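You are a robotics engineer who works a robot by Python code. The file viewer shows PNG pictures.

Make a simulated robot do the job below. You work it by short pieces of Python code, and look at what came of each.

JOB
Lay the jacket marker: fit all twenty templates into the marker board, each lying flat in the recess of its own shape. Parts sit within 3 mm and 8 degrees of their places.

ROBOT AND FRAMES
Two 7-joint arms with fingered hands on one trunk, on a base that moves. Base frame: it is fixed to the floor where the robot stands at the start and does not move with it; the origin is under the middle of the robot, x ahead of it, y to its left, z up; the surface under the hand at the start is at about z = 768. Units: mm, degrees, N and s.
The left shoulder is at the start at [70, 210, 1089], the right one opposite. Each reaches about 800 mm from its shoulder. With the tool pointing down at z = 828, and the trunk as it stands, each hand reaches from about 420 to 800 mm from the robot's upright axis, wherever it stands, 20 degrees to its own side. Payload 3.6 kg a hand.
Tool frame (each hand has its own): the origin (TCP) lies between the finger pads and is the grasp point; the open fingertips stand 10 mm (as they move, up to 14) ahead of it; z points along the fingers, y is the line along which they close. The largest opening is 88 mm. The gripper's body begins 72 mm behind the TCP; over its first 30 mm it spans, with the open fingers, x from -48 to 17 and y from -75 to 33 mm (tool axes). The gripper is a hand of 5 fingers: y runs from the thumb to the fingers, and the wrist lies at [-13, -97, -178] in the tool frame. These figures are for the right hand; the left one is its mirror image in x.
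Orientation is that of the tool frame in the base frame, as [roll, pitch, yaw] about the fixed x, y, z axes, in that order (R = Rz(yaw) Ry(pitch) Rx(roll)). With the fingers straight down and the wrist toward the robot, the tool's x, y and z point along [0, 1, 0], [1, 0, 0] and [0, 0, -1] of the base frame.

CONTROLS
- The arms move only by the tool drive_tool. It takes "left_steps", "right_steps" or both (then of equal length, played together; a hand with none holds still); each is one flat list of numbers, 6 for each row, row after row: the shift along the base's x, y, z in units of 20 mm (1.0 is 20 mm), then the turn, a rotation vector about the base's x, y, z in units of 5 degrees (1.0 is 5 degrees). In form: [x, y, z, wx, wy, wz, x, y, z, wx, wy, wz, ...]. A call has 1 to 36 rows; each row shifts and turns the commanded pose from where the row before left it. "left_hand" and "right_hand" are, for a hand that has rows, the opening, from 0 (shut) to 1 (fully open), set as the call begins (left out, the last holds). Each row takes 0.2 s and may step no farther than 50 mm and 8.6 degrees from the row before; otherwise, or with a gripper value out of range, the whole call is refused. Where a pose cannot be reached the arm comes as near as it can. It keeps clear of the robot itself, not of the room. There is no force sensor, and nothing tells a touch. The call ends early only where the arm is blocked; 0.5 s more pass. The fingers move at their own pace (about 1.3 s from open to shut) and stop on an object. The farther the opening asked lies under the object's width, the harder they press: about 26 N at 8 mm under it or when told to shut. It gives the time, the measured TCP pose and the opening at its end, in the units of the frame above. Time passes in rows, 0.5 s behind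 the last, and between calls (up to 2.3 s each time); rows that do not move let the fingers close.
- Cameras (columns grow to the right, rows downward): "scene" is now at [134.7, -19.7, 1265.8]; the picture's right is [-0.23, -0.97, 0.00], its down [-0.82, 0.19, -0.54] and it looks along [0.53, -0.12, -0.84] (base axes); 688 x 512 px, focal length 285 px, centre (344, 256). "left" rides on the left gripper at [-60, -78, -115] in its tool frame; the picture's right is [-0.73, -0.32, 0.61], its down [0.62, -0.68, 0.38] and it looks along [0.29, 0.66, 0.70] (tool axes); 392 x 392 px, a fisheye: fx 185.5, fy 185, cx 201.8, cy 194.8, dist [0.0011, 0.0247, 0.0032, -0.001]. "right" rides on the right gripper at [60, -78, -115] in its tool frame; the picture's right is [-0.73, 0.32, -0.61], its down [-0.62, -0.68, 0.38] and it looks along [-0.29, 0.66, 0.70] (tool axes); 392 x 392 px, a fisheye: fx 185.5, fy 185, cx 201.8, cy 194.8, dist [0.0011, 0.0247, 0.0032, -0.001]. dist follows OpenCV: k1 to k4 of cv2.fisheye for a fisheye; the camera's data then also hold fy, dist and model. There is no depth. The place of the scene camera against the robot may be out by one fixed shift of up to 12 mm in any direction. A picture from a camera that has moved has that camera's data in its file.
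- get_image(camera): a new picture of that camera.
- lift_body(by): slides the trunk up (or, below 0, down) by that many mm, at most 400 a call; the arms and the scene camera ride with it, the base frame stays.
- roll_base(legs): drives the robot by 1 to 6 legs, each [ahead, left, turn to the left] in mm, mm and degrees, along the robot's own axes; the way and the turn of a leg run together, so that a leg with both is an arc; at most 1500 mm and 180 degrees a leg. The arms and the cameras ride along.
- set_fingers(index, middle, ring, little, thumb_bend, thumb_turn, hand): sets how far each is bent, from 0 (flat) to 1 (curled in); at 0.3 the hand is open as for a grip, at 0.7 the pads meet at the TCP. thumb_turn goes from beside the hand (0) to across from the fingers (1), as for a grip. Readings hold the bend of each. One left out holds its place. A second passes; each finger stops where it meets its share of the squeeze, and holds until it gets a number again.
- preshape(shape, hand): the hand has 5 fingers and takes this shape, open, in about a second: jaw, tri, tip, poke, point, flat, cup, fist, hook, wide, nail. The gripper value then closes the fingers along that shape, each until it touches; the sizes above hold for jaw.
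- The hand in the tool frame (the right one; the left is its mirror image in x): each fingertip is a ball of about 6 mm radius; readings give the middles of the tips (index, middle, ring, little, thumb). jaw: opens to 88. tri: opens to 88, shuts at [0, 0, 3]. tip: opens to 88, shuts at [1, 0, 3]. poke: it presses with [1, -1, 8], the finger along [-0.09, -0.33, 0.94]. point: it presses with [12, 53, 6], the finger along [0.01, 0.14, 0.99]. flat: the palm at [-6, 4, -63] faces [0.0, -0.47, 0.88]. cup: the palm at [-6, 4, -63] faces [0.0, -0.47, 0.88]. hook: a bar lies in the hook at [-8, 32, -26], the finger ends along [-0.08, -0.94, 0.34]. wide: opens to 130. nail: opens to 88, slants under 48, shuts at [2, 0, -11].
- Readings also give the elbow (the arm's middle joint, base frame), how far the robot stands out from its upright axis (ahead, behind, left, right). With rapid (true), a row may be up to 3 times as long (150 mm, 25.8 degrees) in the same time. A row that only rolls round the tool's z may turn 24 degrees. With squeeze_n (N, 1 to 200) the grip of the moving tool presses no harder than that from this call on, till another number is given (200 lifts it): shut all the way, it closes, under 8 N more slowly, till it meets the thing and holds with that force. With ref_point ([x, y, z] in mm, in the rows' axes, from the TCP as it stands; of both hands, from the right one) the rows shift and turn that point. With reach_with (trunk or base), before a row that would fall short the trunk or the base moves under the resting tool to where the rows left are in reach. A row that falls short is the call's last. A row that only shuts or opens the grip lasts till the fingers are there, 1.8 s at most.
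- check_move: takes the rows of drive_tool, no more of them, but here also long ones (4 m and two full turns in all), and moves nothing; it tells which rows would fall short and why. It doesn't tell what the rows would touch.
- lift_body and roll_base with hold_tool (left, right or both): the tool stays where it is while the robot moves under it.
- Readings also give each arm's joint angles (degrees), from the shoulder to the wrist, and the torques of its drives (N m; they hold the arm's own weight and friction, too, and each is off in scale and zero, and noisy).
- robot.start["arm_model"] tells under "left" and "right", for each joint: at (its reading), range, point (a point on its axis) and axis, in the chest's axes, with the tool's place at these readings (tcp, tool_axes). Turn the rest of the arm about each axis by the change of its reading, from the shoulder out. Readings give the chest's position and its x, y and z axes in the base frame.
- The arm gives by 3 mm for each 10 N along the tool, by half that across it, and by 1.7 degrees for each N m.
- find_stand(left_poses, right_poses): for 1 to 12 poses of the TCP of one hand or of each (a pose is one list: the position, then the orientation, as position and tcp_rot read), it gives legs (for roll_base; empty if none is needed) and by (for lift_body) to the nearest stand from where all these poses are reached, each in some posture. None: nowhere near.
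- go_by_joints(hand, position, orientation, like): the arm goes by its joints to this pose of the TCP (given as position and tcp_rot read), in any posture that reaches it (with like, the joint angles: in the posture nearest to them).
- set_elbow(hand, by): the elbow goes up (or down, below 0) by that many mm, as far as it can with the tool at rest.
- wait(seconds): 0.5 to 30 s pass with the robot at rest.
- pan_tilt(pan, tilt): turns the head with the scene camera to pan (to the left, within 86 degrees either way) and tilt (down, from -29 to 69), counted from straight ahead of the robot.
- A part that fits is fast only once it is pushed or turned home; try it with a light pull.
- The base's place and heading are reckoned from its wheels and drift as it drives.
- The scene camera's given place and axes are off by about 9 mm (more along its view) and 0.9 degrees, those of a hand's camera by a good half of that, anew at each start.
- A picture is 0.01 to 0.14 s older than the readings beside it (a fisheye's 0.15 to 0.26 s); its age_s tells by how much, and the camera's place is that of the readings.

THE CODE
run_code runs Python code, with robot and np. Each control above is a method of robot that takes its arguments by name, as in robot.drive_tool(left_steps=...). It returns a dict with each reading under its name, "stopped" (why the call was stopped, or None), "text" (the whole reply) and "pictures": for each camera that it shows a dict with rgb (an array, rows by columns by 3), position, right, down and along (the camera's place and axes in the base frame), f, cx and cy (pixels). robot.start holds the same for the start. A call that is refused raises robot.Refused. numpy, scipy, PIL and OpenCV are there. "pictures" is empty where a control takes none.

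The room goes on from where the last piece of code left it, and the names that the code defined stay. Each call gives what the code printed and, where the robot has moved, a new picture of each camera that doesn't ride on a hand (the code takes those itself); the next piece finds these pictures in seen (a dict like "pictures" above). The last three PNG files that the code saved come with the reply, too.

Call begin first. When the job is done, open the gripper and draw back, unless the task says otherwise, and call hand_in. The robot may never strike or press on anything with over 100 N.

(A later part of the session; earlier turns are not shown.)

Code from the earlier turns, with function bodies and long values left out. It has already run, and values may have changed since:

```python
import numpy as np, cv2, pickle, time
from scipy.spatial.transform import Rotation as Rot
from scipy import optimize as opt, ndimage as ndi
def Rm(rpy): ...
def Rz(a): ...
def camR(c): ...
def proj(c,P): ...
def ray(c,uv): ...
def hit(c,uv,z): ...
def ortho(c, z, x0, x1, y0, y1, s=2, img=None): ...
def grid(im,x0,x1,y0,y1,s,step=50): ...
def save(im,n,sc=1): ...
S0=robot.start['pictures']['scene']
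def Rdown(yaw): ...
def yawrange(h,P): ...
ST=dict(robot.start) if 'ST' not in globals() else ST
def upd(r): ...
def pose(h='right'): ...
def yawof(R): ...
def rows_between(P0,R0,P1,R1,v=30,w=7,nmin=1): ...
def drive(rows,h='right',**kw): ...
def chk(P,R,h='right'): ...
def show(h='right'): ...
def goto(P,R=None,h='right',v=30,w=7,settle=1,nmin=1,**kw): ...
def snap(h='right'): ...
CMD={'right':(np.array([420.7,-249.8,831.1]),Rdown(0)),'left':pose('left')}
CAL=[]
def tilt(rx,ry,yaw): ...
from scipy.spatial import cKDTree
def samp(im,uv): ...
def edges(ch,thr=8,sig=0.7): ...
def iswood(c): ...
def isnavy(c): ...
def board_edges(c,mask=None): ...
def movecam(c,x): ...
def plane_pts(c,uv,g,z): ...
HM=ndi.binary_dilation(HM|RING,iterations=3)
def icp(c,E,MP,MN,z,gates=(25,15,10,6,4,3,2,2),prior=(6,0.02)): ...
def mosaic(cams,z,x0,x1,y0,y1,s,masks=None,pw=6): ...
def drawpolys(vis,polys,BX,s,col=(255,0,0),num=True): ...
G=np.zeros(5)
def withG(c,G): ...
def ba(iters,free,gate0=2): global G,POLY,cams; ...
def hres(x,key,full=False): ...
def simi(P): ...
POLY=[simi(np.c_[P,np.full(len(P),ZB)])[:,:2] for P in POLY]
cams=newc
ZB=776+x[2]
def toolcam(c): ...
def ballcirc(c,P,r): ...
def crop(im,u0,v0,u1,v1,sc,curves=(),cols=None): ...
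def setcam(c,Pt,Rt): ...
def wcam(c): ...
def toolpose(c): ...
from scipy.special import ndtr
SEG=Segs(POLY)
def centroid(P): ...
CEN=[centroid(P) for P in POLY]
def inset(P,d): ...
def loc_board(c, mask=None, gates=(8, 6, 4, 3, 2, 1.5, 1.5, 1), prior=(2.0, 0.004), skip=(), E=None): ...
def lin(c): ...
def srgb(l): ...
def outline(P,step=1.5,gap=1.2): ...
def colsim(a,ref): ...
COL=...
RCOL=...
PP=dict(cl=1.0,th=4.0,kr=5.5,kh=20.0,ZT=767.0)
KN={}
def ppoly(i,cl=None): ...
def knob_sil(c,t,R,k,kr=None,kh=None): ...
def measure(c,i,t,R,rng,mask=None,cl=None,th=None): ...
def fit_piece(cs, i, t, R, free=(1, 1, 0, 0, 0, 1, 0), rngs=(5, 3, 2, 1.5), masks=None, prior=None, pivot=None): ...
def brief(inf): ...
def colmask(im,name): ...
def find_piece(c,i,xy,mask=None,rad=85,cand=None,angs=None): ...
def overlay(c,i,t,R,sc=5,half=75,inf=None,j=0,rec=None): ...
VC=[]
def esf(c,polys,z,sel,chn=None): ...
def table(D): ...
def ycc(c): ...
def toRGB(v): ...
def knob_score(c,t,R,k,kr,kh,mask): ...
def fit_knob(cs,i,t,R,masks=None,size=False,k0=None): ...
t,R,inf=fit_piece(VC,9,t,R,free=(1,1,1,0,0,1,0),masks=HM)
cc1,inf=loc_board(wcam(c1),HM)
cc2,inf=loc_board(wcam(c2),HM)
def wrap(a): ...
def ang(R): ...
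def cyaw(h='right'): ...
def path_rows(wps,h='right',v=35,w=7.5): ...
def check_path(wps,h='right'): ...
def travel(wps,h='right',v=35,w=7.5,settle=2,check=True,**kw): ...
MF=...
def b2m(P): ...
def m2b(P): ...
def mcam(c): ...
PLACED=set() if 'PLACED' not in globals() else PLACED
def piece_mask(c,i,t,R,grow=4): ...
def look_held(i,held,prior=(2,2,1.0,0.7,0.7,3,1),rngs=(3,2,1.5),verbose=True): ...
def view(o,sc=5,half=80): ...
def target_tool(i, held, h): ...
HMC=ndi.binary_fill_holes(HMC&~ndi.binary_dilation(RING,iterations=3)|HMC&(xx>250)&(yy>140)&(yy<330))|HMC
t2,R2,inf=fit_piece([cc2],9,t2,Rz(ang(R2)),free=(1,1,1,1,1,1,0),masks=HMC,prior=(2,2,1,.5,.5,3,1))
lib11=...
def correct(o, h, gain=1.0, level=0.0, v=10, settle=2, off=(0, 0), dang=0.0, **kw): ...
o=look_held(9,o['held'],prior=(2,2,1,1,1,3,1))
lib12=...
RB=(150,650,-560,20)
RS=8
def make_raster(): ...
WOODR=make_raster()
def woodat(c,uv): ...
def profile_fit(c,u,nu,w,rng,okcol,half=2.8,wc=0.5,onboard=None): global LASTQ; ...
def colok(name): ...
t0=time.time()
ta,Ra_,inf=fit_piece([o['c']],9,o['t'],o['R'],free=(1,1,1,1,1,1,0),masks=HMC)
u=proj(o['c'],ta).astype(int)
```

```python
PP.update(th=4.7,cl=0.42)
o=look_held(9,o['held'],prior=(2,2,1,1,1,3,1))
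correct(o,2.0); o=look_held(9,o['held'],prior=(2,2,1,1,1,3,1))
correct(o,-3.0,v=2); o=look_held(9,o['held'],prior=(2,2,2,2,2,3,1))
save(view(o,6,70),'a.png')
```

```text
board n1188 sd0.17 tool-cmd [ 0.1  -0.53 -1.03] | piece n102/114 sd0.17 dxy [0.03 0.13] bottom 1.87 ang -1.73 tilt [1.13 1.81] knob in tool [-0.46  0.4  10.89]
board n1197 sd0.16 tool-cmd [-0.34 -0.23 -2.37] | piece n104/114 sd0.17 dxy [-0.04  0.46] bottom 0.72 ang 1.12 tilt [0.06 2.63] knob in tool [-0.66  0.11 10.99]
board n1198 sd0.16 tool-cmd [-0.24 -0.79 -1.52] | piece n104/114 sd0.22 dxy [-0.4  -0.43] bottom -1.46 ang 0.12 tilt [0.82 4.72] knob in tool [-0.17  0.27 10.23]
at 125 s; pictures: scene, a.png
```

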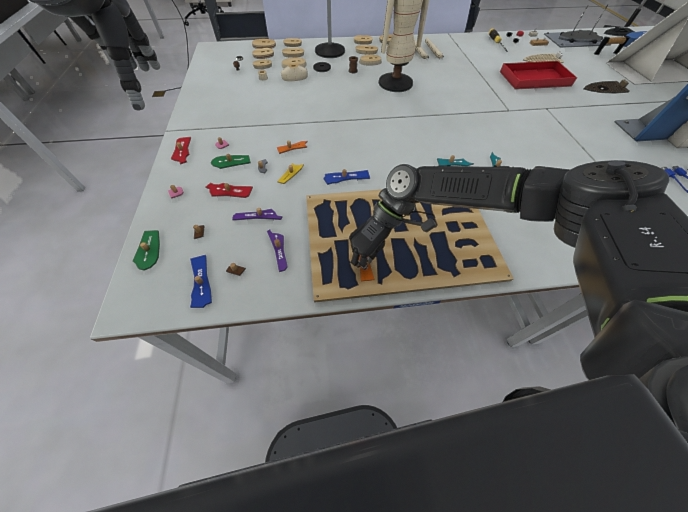

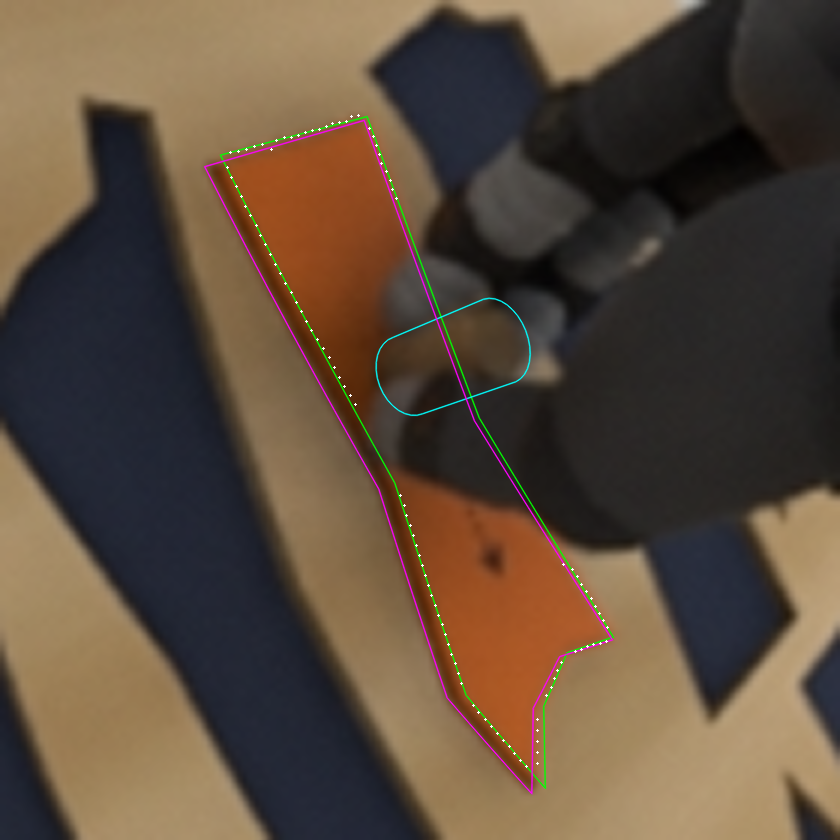

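```python
P,R_=CMD['right']; goto(P+[0,0,-3],v=1.5,settle=2); o=look_held(9,o['held'],prior=(2,2,2,2,2,3,1)); print(ST['right_joint torques'])
save(view(o,6,70),'a.png')
```

```text
board n1193 sd0.17 tool-cmd [-1.04 -0.54  0.92] | piece n105/114 sd0.19 dxy [-0.42  0.21] bottom -2.26 ang 0.58 tilt [1.4  4.51] knob in tool [-0.99  0.2  10.4 ]
[14.96, 1.4, 2.8, -0.13, -0.2, 0.13, -0.09]
at 125 s; pictures: scene, a.png
```

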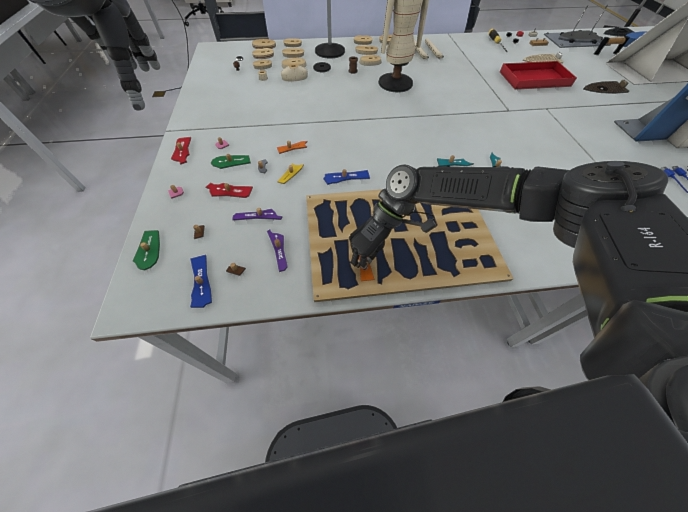

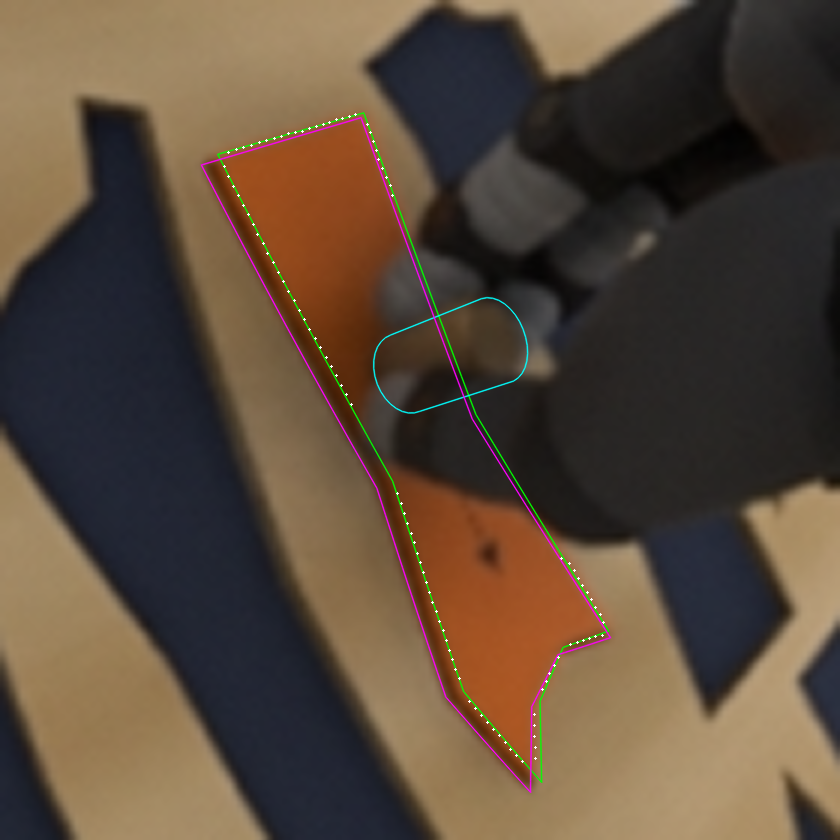

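```python
P,R_=CMD['right']; goto(P+[0,0,1.0],v=1.5,settle=0)
drive([[0]*6],right_hand=0.4); drive([[0]*6]); print(ST['right_gripper_width'])
goto(P+[0,0,30],v=10,settle=2); a1=snap()
travel([(P+[30,-10,35],20)]); a2=snap()
travel([(P+[20,-30,35],-40)]); a3=snap()
src=open('lib8.py').read()
src=src.replace("    w=np.maximum(((proj(c,t+(X-[0,0,th])@R.T)-u)*nu).sum(1),0)\n",
"""    Xw=t+X@R.T; hh=np.clip(Xw[:,2]-ZB,0,th) if c.get('inrec') else np.full(len(X),th)
    Xb=Xw-hh[:,None]*R[:,2]+(N@R.T)*np.where(hh<th,PP['cl'],0)[:,None]
    w=np.maximum(((proj(c,Xb)-u)*nu).sum(1),0)
""")
open('lib8.py','w').write(src); exec(src[src.index('def measure('):src.index('def fit_piece(')])
A=[]
for c in(a1,a2,a3):
    c0=mcam(c); cc,bi=loc_board(c0,HM,skip=[9]); cc['inrec']=True; A.append(cc); print(bi)
ta,Ra_,inf=fit_piece(A,9,np.r_[CEN[9],ZB+2],np.eye(3),free=(1,1,1,1,1,1,0),masks=HM,rngs=(3,2,1.5,1.5)); print(ta-np.r_[CEN[9],ZB],ang(Ra_),Ra_[:2,2]*57.3,brief(inf))
u=[np.clip(proj(c,ta).astype(int),60,332) for c in A]
save(np.vstack([np.hstack([overlay(c,9,ta,Ra_,4.5 if 0 else 4,60,inf,j,9) for j,c in enumerate(A)]),np.hstack([crop(c['rgb'],v[0]-60,v[1]-60,v[0]+60,v[1]+60,4) for c,v in zip(A,u)])]),'a.png')
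```

```text
36.5
{'n': 1223, 'sd': 0.14, 'x': array([-0.59, -0.22, -1.09, -0.09, -0.03,  0.09])}
{'n': 1385, 'sd': 0.15, 'x': array([-1.06, -1.26,  0.01,  0.01, -0.22,  0.48])}
{'n': 1621, 'sd': 0.21, 'x': array([-1.46,  0.28,  0.43,  0.01, -0.12,  0.57])}
[-0.66  0.26  2.37] -0.10174654041704946 [0.14 0.27] {'n': 410, 'of': 433, 'sd': 0.29, 'x': array([-0.66,  0.26,  0.37, -0.27,  0.14, -0.1 ,  0.  ]), 'cl': np.float64(0.42), 'se': array([0.07, 0.04, 0.1 , 0.44, 0.18, 0.07, 0.  ])}
at 134 s; pictures: scene, a.png
```

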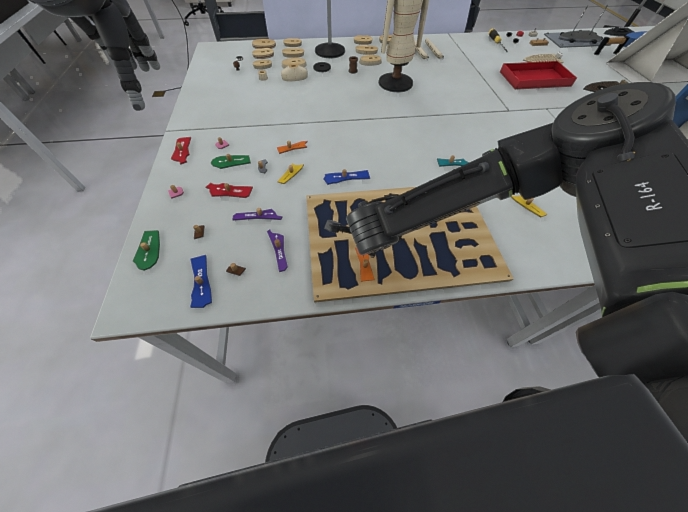

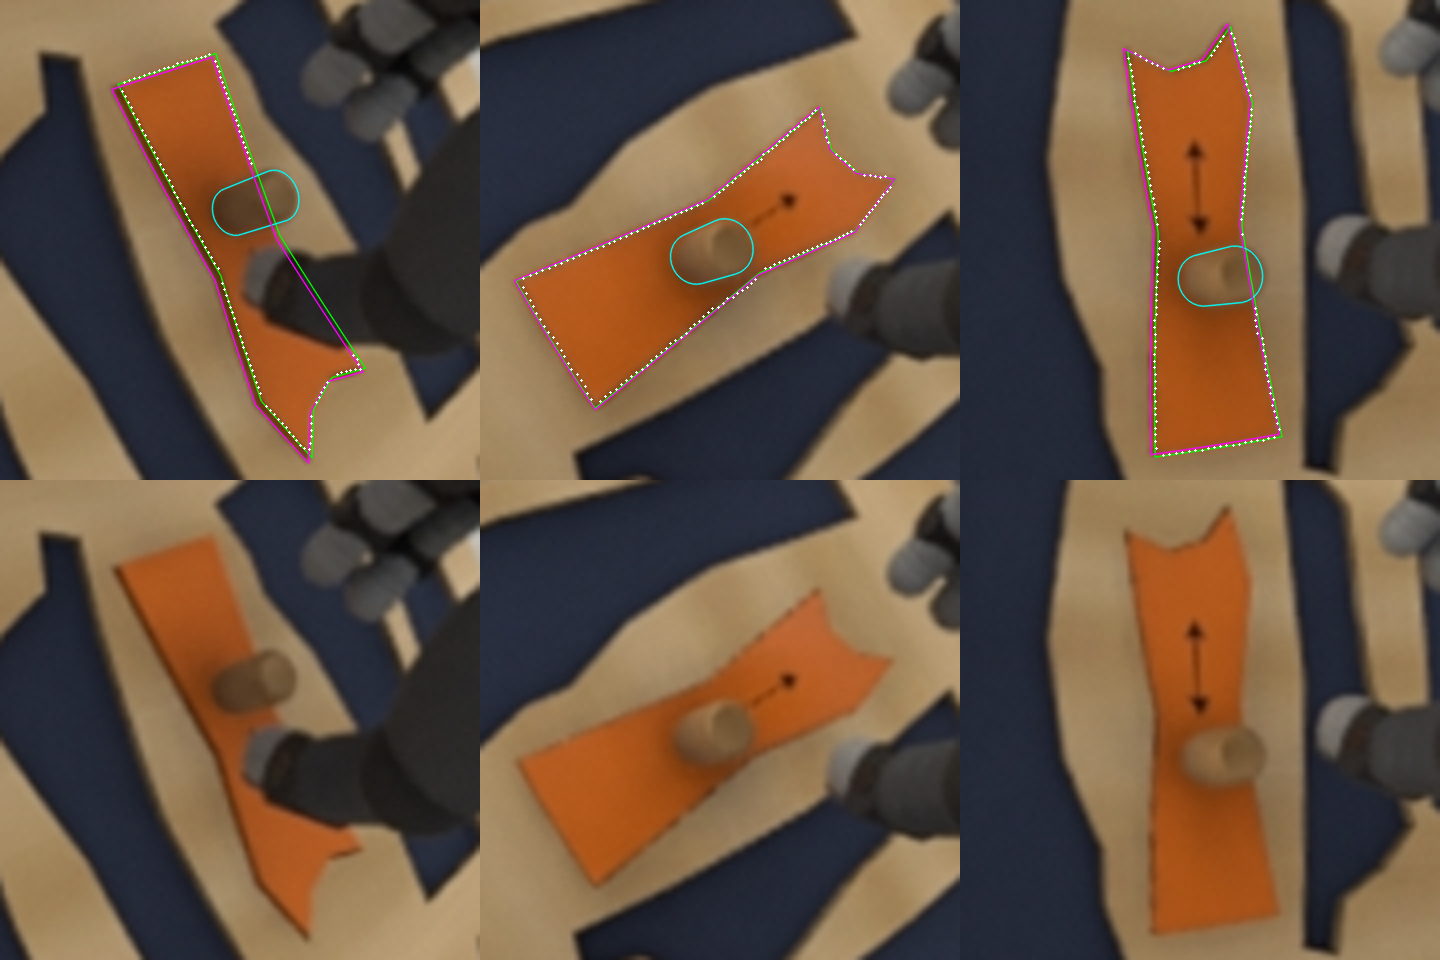

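```python
def esf2(c,sel):
    S=SEG; yy,xx=np.mgrid[5:387,5:387]; uv=np.c_[xx.ravel(),yy.ravel()].astype(float)
    uv=uv[(~HM[5:387,5:387].ravel())&(ray(c,uv)[:,2]<-0.4)]
    p=hit(c,uv,ZB)[:,:2]; d,j=cKDTree(S.pts).query(p); k=d<12; uv,p,j=uv[k],p[k],j[k]; i=S.ids[j]
    r=((p-S.V[i])*S.N[i]).sum(1); t=((p-S.V[i])*S.T[i]).sum(1)
    s=np.hypot(((hit(c,uv+[1,0],ZB)[:,:2]-p)*S.N[i]).sum(1),((hit(c,uv+[0,1],ZB)[:,:2]-p)*S.N[i]).sum(1))
    tan=((p-c['position'][:2])*S.N[i]).sum(1)/(c['position'][2]-ZB)
    k=(t>5)&(t<S.L[i]-5)&sel(tan)&(s<1.7)&(S.pid[i]!=9)
    return (r/s)[k],c['rgb'][uv[k,1].astype(int),uv[k,0].astype(int)].astype(float),s[k],tan[k]
allc=cams+VC+A+[o['c'],cc1]
D=[esf2(c,lambda t:(t>0.85)&(t<1.1)) for c in allc]
r=np.concatenate([d[0] for d in D]); I=np.vstack([d[1] for d in D]); s_=np.concatenate([d[2] for d in D]).mean(); tn_=np.concatenate([d[3] for d in D]).mean(); print(s_,tn_,len(r))
Yl=((I@[.299,.587,.114])/255)**2.2
bs=np.arange(-5,3,.25); prof=np.array([Yl[np.abs(r-b)<.125].mean() for b in bs]); print(np.c_[bs,srgb(prof)].T)
f=lambda x: srgb(x[0]+(x[1]-x[0])*ndtr((bs-x[3]+x[4])/.66)+(x[2]-x[1])*ndtr((bs-x[3])/.66))-srgb(prof)
sol=opt.least_squares(f,[.015,.07,.3,0,2]); print(sol.x,'depth',sol.x[4]*s_/tn_,np.abs(sol.fun).max())
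```

```text
1.5432622095538029 0.9237149837490564 6352
[[ -5.    -4.75  -4.5   -4.25  -4.    -3.75  -3.5   -3.25  -3.    -2.75  -2.5   -2.25  -2.    -1.75  -1.5   -1.25  -1.    -0.75  -0.5   -0.25   0.     0.25
    0.5    0.75   1.     1.25   1.5    1.75   2.     2.25   2.5    2.75]
 [ 41.52  41.38  41.07  40.5   39.73  39.97  39.76  41.21  41.92  44.62  47.01  50.02  52.41  54.14  58.48  63.07  71.92  78.02  91.47 102.28 117.22 131.23
  142.79 149.09 154.09 156.37 157.24 160.13 157.34 157.56 158.23 156.3 ]]
[0.02 0.04 0.35 0.06 2.11] depth 3.527497125972745 2.3948959514810326
at 134 s; pictures: none, as the robot has not moved
```

```python
PLACED.add(9)
s0=dict(S0); s0['cam']='scene'
s0c,bi=loc_board(s0,None,gates=(25,20,15,10,8,6,4,3,2,1.5,1),prior=(10,0.02)); print(bi)
save(grid(ortho(s0c,765,150,1050,-750,500,1.3),150,1050,-750,500,1.3),'a.png')
rough=dict(redA=(875,305),redB=(660,165),pinkA=(875,185),pinkB=(682,310),greenA=(785,160),greenB=(497,358),orangeB=(812,-33),gray=(738,65),yellowA=(688,-15),yellowB=(422,-622),blueA=(642,-170),blueB=(380,228),purpleA=(547,95),purpleB=(425,50),brownA=(523,240),brownB=(390,150),tealA=(628,-498),tealB=(590,-620),white=(508,-547))
PIECES={}
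for nme,xy in rough.items():
    colr=nme.rstrip('AB'); cand=[i for i in range(20) if RCOL[i]==colr]
    xy=hit(s0c,proj(S0,[xy[0],xy[1],772]),764)[:2].round().astype(int)
    f=find_piece(s0c,cand[0],xy,cand=cand); out=[]
    for j,v,a,x_,y_,q in f:
        t_,R_,inf=fit_piece([s0c],j,[x_,y_,765.3],Rz(a),rngs=(2,1.5,1.5)); out.append((inf['n']/inf['of'],j,t_,ang(R_),v,inf['sd']))
    out.sort(key=lambda z:-z[0]); PIECES[nme]=dict(i=out[0][1],t=out[0][2],a=out[0][3],cand=cand)
    print(nme,[(z[1],round(z[0],2),z[4],z[5],z[2][:2].round().tolist(),round(z[3])) for z in out])
print(np.array(CEN).round())
```

```text
{'n': 1546, 'sd': 0.1, 'x': array([-5.71, -2.96,  5.83, -0.79, -0.11,  0.54])}
redA [(13, 0.83, 1836.0, 0.14, [883.0, 313.0], 5), (0, 0.49, 1380.0, 0.27, [883.0, 314.0], -177)]
redB [(0, 0.88, 2447.0, 0.11, [664.0, 165.0], 75), (13, 0.54, 1953.0, 0.31, [662.0, 155.0], 83)]
pinkA [(15, 0.92, 1112.0, 0.19, [885.0, 187.0], -59), (19, 0.92, 1112.0, 0.19, [885.0, 187.0], 121)]
pinkB [(19, 0.89, 1022.0, 0.17, [687.0, 312.0], -65), (15, 0.88, 1022.0, 0.18, [687.0, 312.0], 114)]
greenA [(2, 0.9, 1279.0, 0.12, [795.0, 161.0], 94), (11, 0.72, 1280.0, 0.28, [796.0, 161.0], -91)]
greenB [(11, 0.89, -849.0, 0.11, [493.0, 359.0], 3), (2, 0.57, -843.0, 0.36, [494.0, 358.0], -172)]
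orangeB [(5, 0.79, 1638.0, 0.22, [826.0, -33.0], -76), (9, 0.78, 1635.0, 0.14, [826.0, -37.0], -74)]
gray [(17, 0.73, 731.0, 0.15, [751.0, 64.0], 89)]
yellowA [(7, 0.82, 1976.0, 0.12, [703.0, -18.0], -34), (3, 0.6, 1751.0, 0.32, [703.0, -18.0], 140)]
yellowB [(3, 0.86, 2211.0, 0.18, [437.0, -659.0], -155), (7, 0.66, 1926.0, 0.35, [440.0, -659.0], 29)]
blueA [(8, 0.86, 2129.0, 0.18, [654.0, -178.0], -88), (4, 0.69, 1976.0, 0.27, [653.0, -177.0], 93)]
blueB [(4, 0.94, 2715.0, 0.08, [375.0, 228.0], -168), (8, 0.48, 2557.0, 0.35, [375.0, 228.0], 9)]
purpleA [(10, 0.79, 1217.0, 0.16, [551.0, 89.0], 88), (6, 0.49, 782.0, 0.2, [554.0, 89.0], -90)]
purpleB [(6, 0.99, 813.0, 0.13, [430.0, 44.0], 10), (10, 0.71, 375.0, 0.18, [430.0, 41.0], -172)]
brownA [(16, 0.72, 291.0, 0.31, [526.0, 239.0], -84), (18, 0.72, 315.0, 0.23, [527.0, 239.0], -86)]
brownB [(18, 0.72, 207.0, 0.16, [390.0, 149.0], -25), (16, 0.68, 180.0, 0.17, [391.0, 151.0], -25)]
tealA [(1, 0.65, 731.0, 0.11, [650.0, -525.0], 85), (12, 0.55, 612.0, 0.18, [651.0, -525.0], -97)]
tealB [(12, 0.73, 473.0, 0.11, [611.0, -654.0], -18), (1, 0.51, 268.0, 0.21, [613.0, -655.0], -18)]
white [(14, 0.74, 79.0, 0.16, [528.0, -575.0], 86)]
[[ 495.  -87.]
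 [ 504. -134.]
 [ 492. -186.]
 [ 486. -235.]
 [ 484. -278.]
 [ 482. -326.]
 [ 473. -366.]
 [ 352.  -64.]
 [ 347. -106.]
 [ 340. -154.]
 [ 341. -194.]
 [ 334. -250.]
 [ 322. -298.]
 [ 330. -352.]
 [ 453. -442.]
 [ 401. -410.]
 [ 396. -454.]
 [ 345. -419.]
 [ 287. -402.]
 [ 282. -446.]]
at 134 s; pictures: a.png
```

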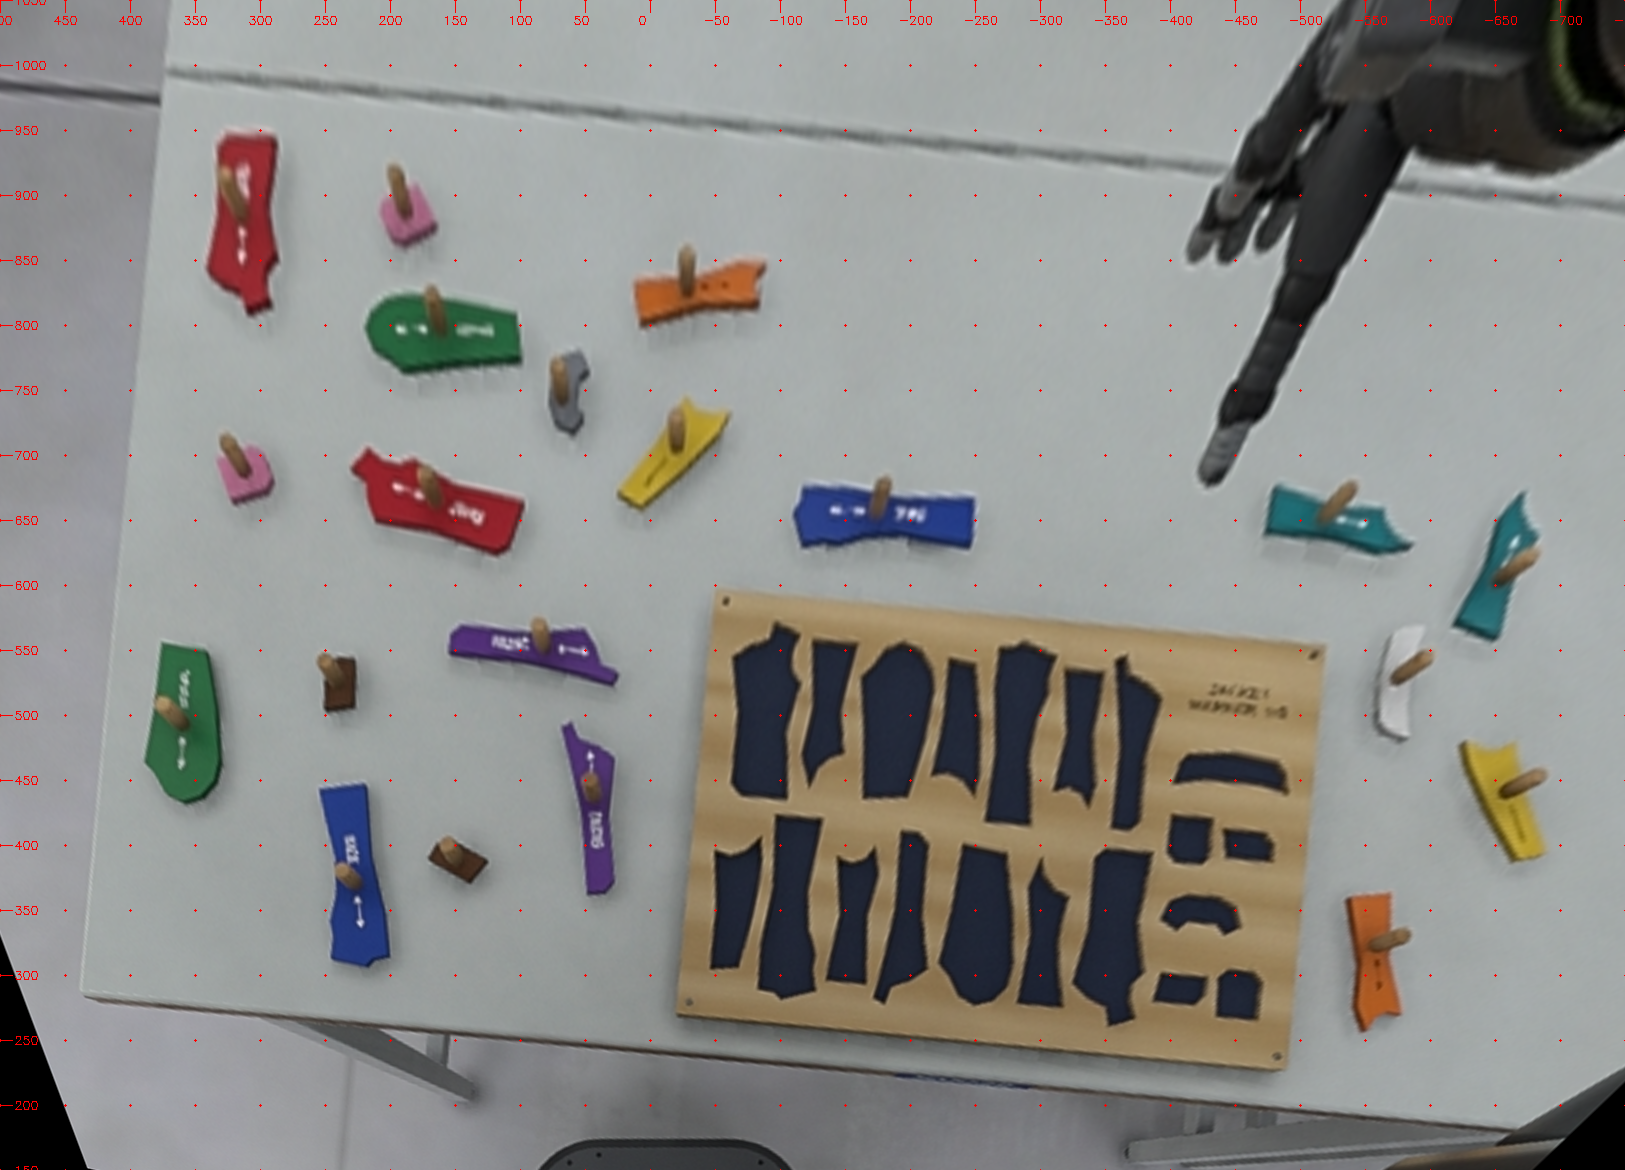

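```python
lib13=r'''
LM={} if 'LM' not in globals() else LM   # measured poses of seated templates
def loc_all(c0,mask,skip=(),wide=False,uselm=True,verbose=False):
    skip=set(skip)|PLACED; E=board_edges(c0,mask)
    cc,bi=loc_board(c0,None,skip=skip,E=E,gates=(12,10,8,6,4,3,2,1.5,1.5,1) if wide else (5,4,3,2,1.5,1.5,1),prior=(4,0.008) if wide else (2,0.004))
    lms=[j for j in LM if j in PLACED and np.linalg.norm(np.r_[CEN[j],ZB]-c0['position'])<290]
    if not uselm or bi['n']>900 or not lms: return cc,bi
    uv,g=E; S=SEG; x=np.zeros(6); base=cc
    for rng in ((5,3,1.5) if bi['n']<150 else (1.5,)):
        c=movecam(base,x); c['inrec']=True; XW=[];U=[];NU=[]
        for j in lms:
            t,R=LM[j]; m=measure(c,j,t,R,rng,mask); XW.append(t+m[0]@R.T); U.append(m[2]); NU.append(m[3])
        XW,U,NU=np.vstack(XW),np.vstack(U),np.vstack(NU)
        for it in range(4):
            c=movecam(base,x); p,n,s=plane_pts(c,uv,g,ZB); i,r,t,cs=S.match(p,n)
            wall=np.maximum(((p-c['position'][:2])*S.N[i]).sum(1)/(c['position'][2]-ZB),0); off=G[0]*wall+G[1]*s
            k=(np.abs(r-off)<rng*np.maximum(s,1))&(cs>0.85)&(t>1.5*s)&(t<S.L[i]-1.5*s)&(s<3.5)&~np.isin(S.pid[i],list(skip))
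            def res(x):
                c=movecam(base,x)
                return np.r_[(((hit(c,uv[k],ZB)[:,:2]-S.V[i[k]])*S.N[i[k]]).sum(1)-off[k])/s[k],((proj(c,XW)-U)*NU).sum(1)]
            r=res(x); J=np.stack([(res(x+e)-r)/e.sum() for e in np.diag([.1,.1,.1,1e-3,1e-3,1e-3])],-1)
            w=np.r_[1/np.where(wall[k]>0.15,2,1)/0.6,np.full(len(U),1/1.5)]/np.sqrt(1+(r/(rng/4))**2)
            W=np.r_[[1/2.]*3,[1/0.004]*3]; x0=np.r_[base['position']-c0['position'],Rot.from_matrix(camR(base)@camR(c0).T).as_rotvec()]
            x=x-np.linalg.lstsq(np.vstack([J*w[:,None],np.diag(W)]),np.r_[r*w,W*(x+x0)],rcond=None)[0]
    r=res(x); inl=np.abs(r)<1
    return movecam(base,x),dict(n=int(inl.sum()),nrec=int(k.sum()),sd=round(float(r[inl].std()),2) if inl.any() else 9,x=np.r_[(x+x0)[:3],np.degrees((x+x0)[3:])])
def updMF(cc,gain=1.0):
    Pm,Rm_=toolpose(cc); Pb,Rb=toolpose(wcam(cc))
    a=ang(Rm_@Rb.T); MF['a']+=gain*0.7*(a-MF['a'])
    t=Pm-Rz(MF['a'])@Pb; tz=MF['t'][2]+0.25*(t[2]-MF['t'][2]); 
    cur=b2m(Pb); MF['t']=t.copy(); MF['t'][2]=tz
def look_held(i,held,prior=(2,2,1.0,1,1,3,1),rngs=(3,2,1.5),verbose=True,wide=False,inrec=False):
    c=snap(); c0=mcam(c); Pt,Rt=toolpose(c0)
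    mask=HMC|piece_mask(c0,i,Pt+Rt@held[0],Rt@held[1],6 if wide else 4)
    cc,bi=loc_all(c0,mask,wide=wide); Pt,Rt=toolpose(cc); cc['inrec']=inrec
    if bi['n']>200 and bi['sd']<0.35: updMF(cc)
    t,R,inf=fit_piece([cc],i,Pt+Rt@held[0],Rt@held[1],free=(1,1,1,1,1,1,0),masks=HMC,prior=prior,rngs=rngs,pivot=Pt+[0,0,-3])
    o=dict(c=cc,t=t,R=R,inf=inf,Pt=Pt,Rt=Rt,held=(Rt.T@(t-Pt),Rt.T@R),bi=bi,i=i)
    if verbose: print(f"t{ST['time']} brd {bi['n']}/{bi['sd']} tool-cmd {Pt-b2m(CMD['right'][0])} | pc {inf['n']}/{inf['of']} {inf['sd']} dxy {t[:2]-CEN[i]} bot {t[2]-PP['th']-ZB:.2f} ang {ang(R):.2f} tilt {R[:2,2]*57.3} knob {Rt.T@(t+R@np.r_[KN[i],0]-Pt)} rel {ang(Rdown(0)@o['held'][1]):.1f}")
    return o
def viscov(i,yaw):
    k=KN.get(i,np.zeros(2)); t=np.r_[CEN[i],ZB+8]; Pt=t+np.r_[k,11]; c=setcam(dict(CAL[0]),Pt,Rdown(yaw))
    X,N=outline(ppoly(i)); u=proj(c,t+X); ok=samp(HMC.astype(np.float32),u)<0.01; X,N,u=X[ok],N[ok],u[ok]
    tu=proj(c,t+X+.2*np.c_[-N[:,1],N[:,0],N[:,2]])-u; nu=np.c_[tu[:,1],-tu[:,0]]; nu/=np.linalg.norm(nu,axis=1,keepdims=True)
    def f(x): return (proj(c,t+x[:3]+X@Rot.from_rotvec(x[3:],degrees=True).as_matrix().T)*nu).sum(1)
    J=np.stack([(f(e*.05)-f(e*0))/.05 for e in np.eye(6)],-1)/0.8; C=np.linalg.inv(J.T@J+np.diag(1/np.array([3,3,1,1.5,1.5,5])**2))
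    return max(np.sqrt(np.trace(A@C@A.T)) for A in [np.array([[1,0,0,0,0,-v[1]/57.3],[0,1,0,0,0,v[0]/57.3]]) for v in ppoly(i)]),ok.mean()
'''
open('lib13.py','w').write(lib13); exec(lib13)
LM[9]=(ta,Rz(ang(Ra_)))
ys=range(-75,136,15); print('  ',list(ys))
for i in range(20): print(i,np.array([viscov(i,y)[0] for y in ys]))
```

```text
[-75, -60, -45, -30, -15, 0, 15, 30, 45, 60, 75, 90, 105, 120, 135]
0 [0.54 0.53 0.49 0.5  0.49 0.48 0.38 0.47 0.52 0.53 0.42 0.51 0.56 0.54 0.54]
1 [0.82 0.87 0.91 0.88 0.8  0.64 0.67 0.61 0.75 0.89 0.74 0.83 0.85 0.73 0.63]
2 [0.61 0.57 0.6  0.59 0.53 0.48 0.38 0.37 0.44 0.56 0.7  0.78 0.81 0.74 0.79]
3 [0.97 0.71 0.81 0.79 0.7  0.61 0.71 0.66 0.68 0.77 0.85 0.85 0.99 1.07 1.04]
4 [0.69 0.67 0.7  0.7  0.64 0.5  0.52 0.43 0.51 0.53 0.53 0.62 0.61 0.55 0.57]
5 [0.76 0.65 0.75 0.76 0.71 0.61 0.73 0.67 0.71 0.84 0.94 0.86 0.93 0.82 0.8 ]
6 [1.   1.06 1.12 1.03 0.82 0.61 0.71 0.6  0.7  0.94 0.78 0.91 0.71 0.71 0.76]
7 [0.84 0.77 0.77 0.81 0.77 0.64 0.73 0.68 0.78 0.92 0.84 0.99 1.08 1.08 1.04]
8 [0.75 0.69 0.69 0.64 0.57 0.44 0.54 0.56 0.64 0.74 0.46 0.54 0.58 0.58 0.57]
9 [0.87 0.75 0.73 0.7  0.7  0.66 0.94 0.96 1.06 1.12 0.69 0.77 0.83 0.79 0.84]
10 [1.17 1.1  1.03 0.88 0.72 0.54 0.6  0.63 0.79 0.98 0.76 0.68 0.76 0.75 0.68]
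11 [0.63 0.59 0.59 0.58 0.51 0.42 0.46 0.66 0.66 0.57 0.57 0.73 0.77 0.78 0.78]
12 [1.04 0.88 0.85 0.75 0.66 0.57 0.77 0.76 0.83 0.92 0.91 0.68 0.65 0.65 0.77]
13 [0.5  0.49 0.53 0.51 0.45 0.36 0.46 0.47 0.47 0.47 0.45 0.54 0.56 0.53 0.54]
14 [0.97 0.91 0.93 0.98 1.06 0.81 0.94 0.9  0.93 0.86 0.73 0.7  0.91 0.85 0.97]
15 [0.68 0.83 0.9  0.83 0.82 0.77 0.84 1.13 1.17 1.07 0.8  0.81 0.84 0.87 0.91]
16 [1.01 1.11 1.22 1.29 1.25 0.98 0.83 0.83 0.82 0.83 0.87 1.05 1.05 1.18 1.4 ]
17 [1.03 1.18 1.32 1.42 1.39 0.76 0.79 0.75 0.77 0.78 0.74 0.96 1.33 1.31 1.24]
18 [1.   1.09 1.19 1.26 1.21 1.16 1.13 0.91 0.9  0.87 0.87 1.05 1.1  1.22 1.34]
19 [0.84 0.88 0.93 0.85 0.73 0.74 0.75 0.84 0.86 0.84 0.78 0.72 0.7  0.81 0.89]
at 134 s; pictures: none, as the robot has not moved
```

```python
ims=[]
for j in (21,22,24,25):
    c=cams[j]; b=np.array([-126.1,0.9,0]); cur=[];cols=[]
    for z,hx,hy,col in((250,100,100,(255,0,0)),(760,100,100,(0,255,0)),(250,250,250,(0,0,255))):
        P=np.array([[hx,hy,z],[hx,-hy,z],[-hx,-hy,z],[-hx,hy,z]],float)+b
        cur.append(proj(c,np.vstack([a+np.linspace(0,1,8,endpoint=False)[:,None]*(b_-a) for a,b_ in zip(P,np.roll(P,-1,0))]))); cols.append(col)
    ims.append(crop(c['rgb'],0,0,220,220,3.5 if 0 else 3,cur,cols))
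save(np.vstack([np.hstack(ims[:2]),np.hstack(ims[2:])]),'a.png')
print(robot.find_stand(right_poses=[[883,313,780,180,0,90]])['text'])
print(robot.find_stand(right_poses=[[650,-525,780,180,0,170]])['text'])
```

```text
legs: [[525.0, 750.0, 0.0]]
by: 0.0
legs: [[375.0, -150.0, 0.0]]
by: 0.0
at 134 s; pictures: scene, a.png
```

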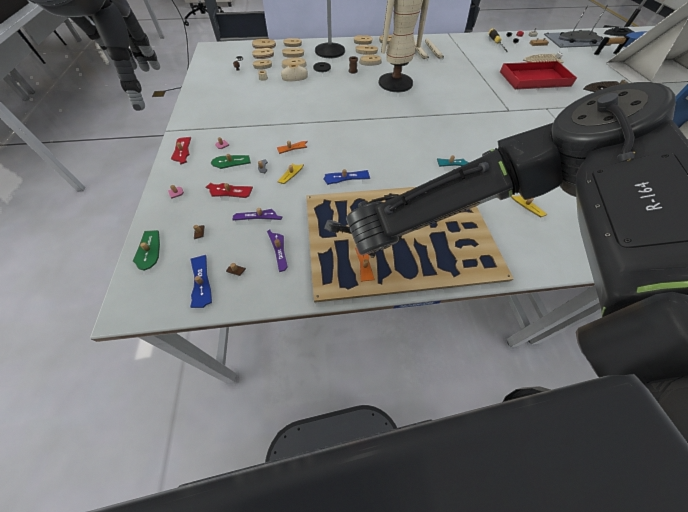

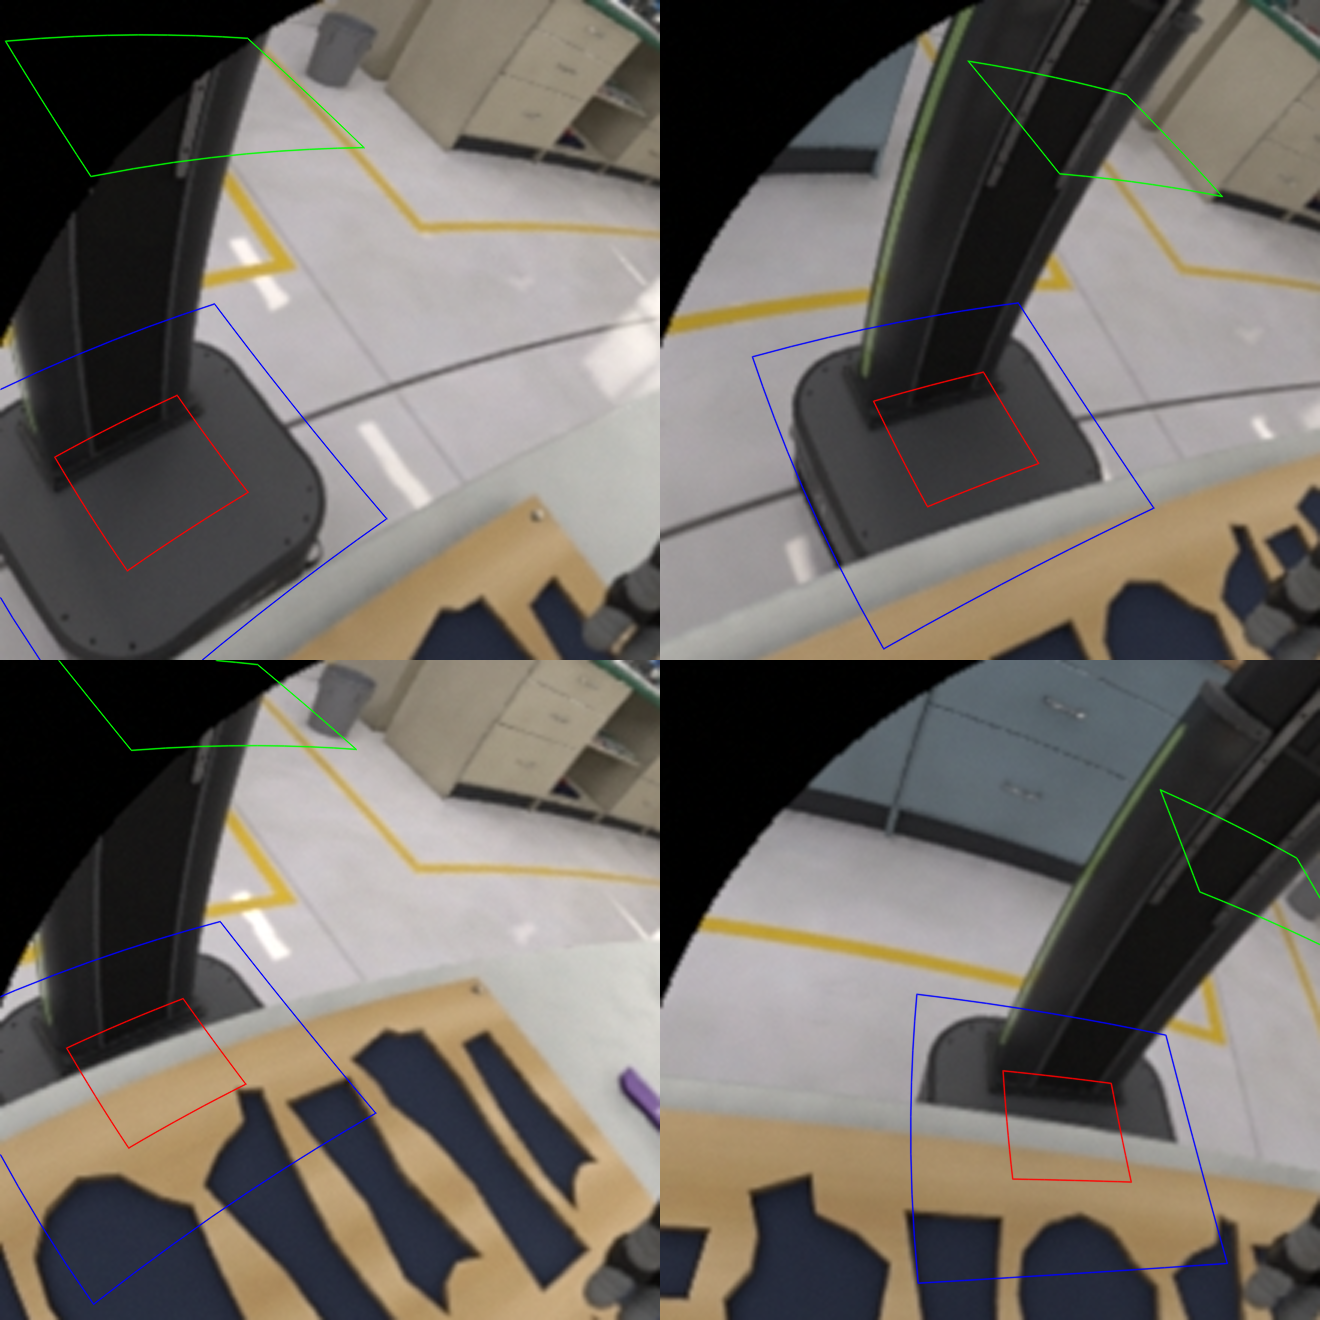

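```python
sc=snap('scene'); scc,bi=loc_board(mcam(sc),None,gates=(12,10,8,6,4,3,2,1.5,1),prior=(10,0.02),skip=PLACED); print(bi)
save(grid(ortho(scc,10,-200,1400,-1700,1300,0.5),-200,1400,-1700,1300,0.5,200),'a.png')
save(sc['rgb'][250:440,60:688],'b.png',2.5)
for uv in((235,378),(513,342),(222,362),(525,328),(82,188)): print(uv,hit(scc,uv,5))
```

```text
{'n': 641, 'sd': 0.1, 'x': array([-4.66, -3.77,  5.82, -0.74, -0.14,  0.56])}
(235, 378) [330.   377.59   5.  ]
(513, 342) [ 214.11 -908.98    5.  ]
(222, 362) [411.26 434.02   5.  ]
(525, 328) [  263.61 -1003.23     5.  ]
(82, 188) [1734.54 1345.41    5.  ]
at 134 s; pictures: a.png, b.png
```

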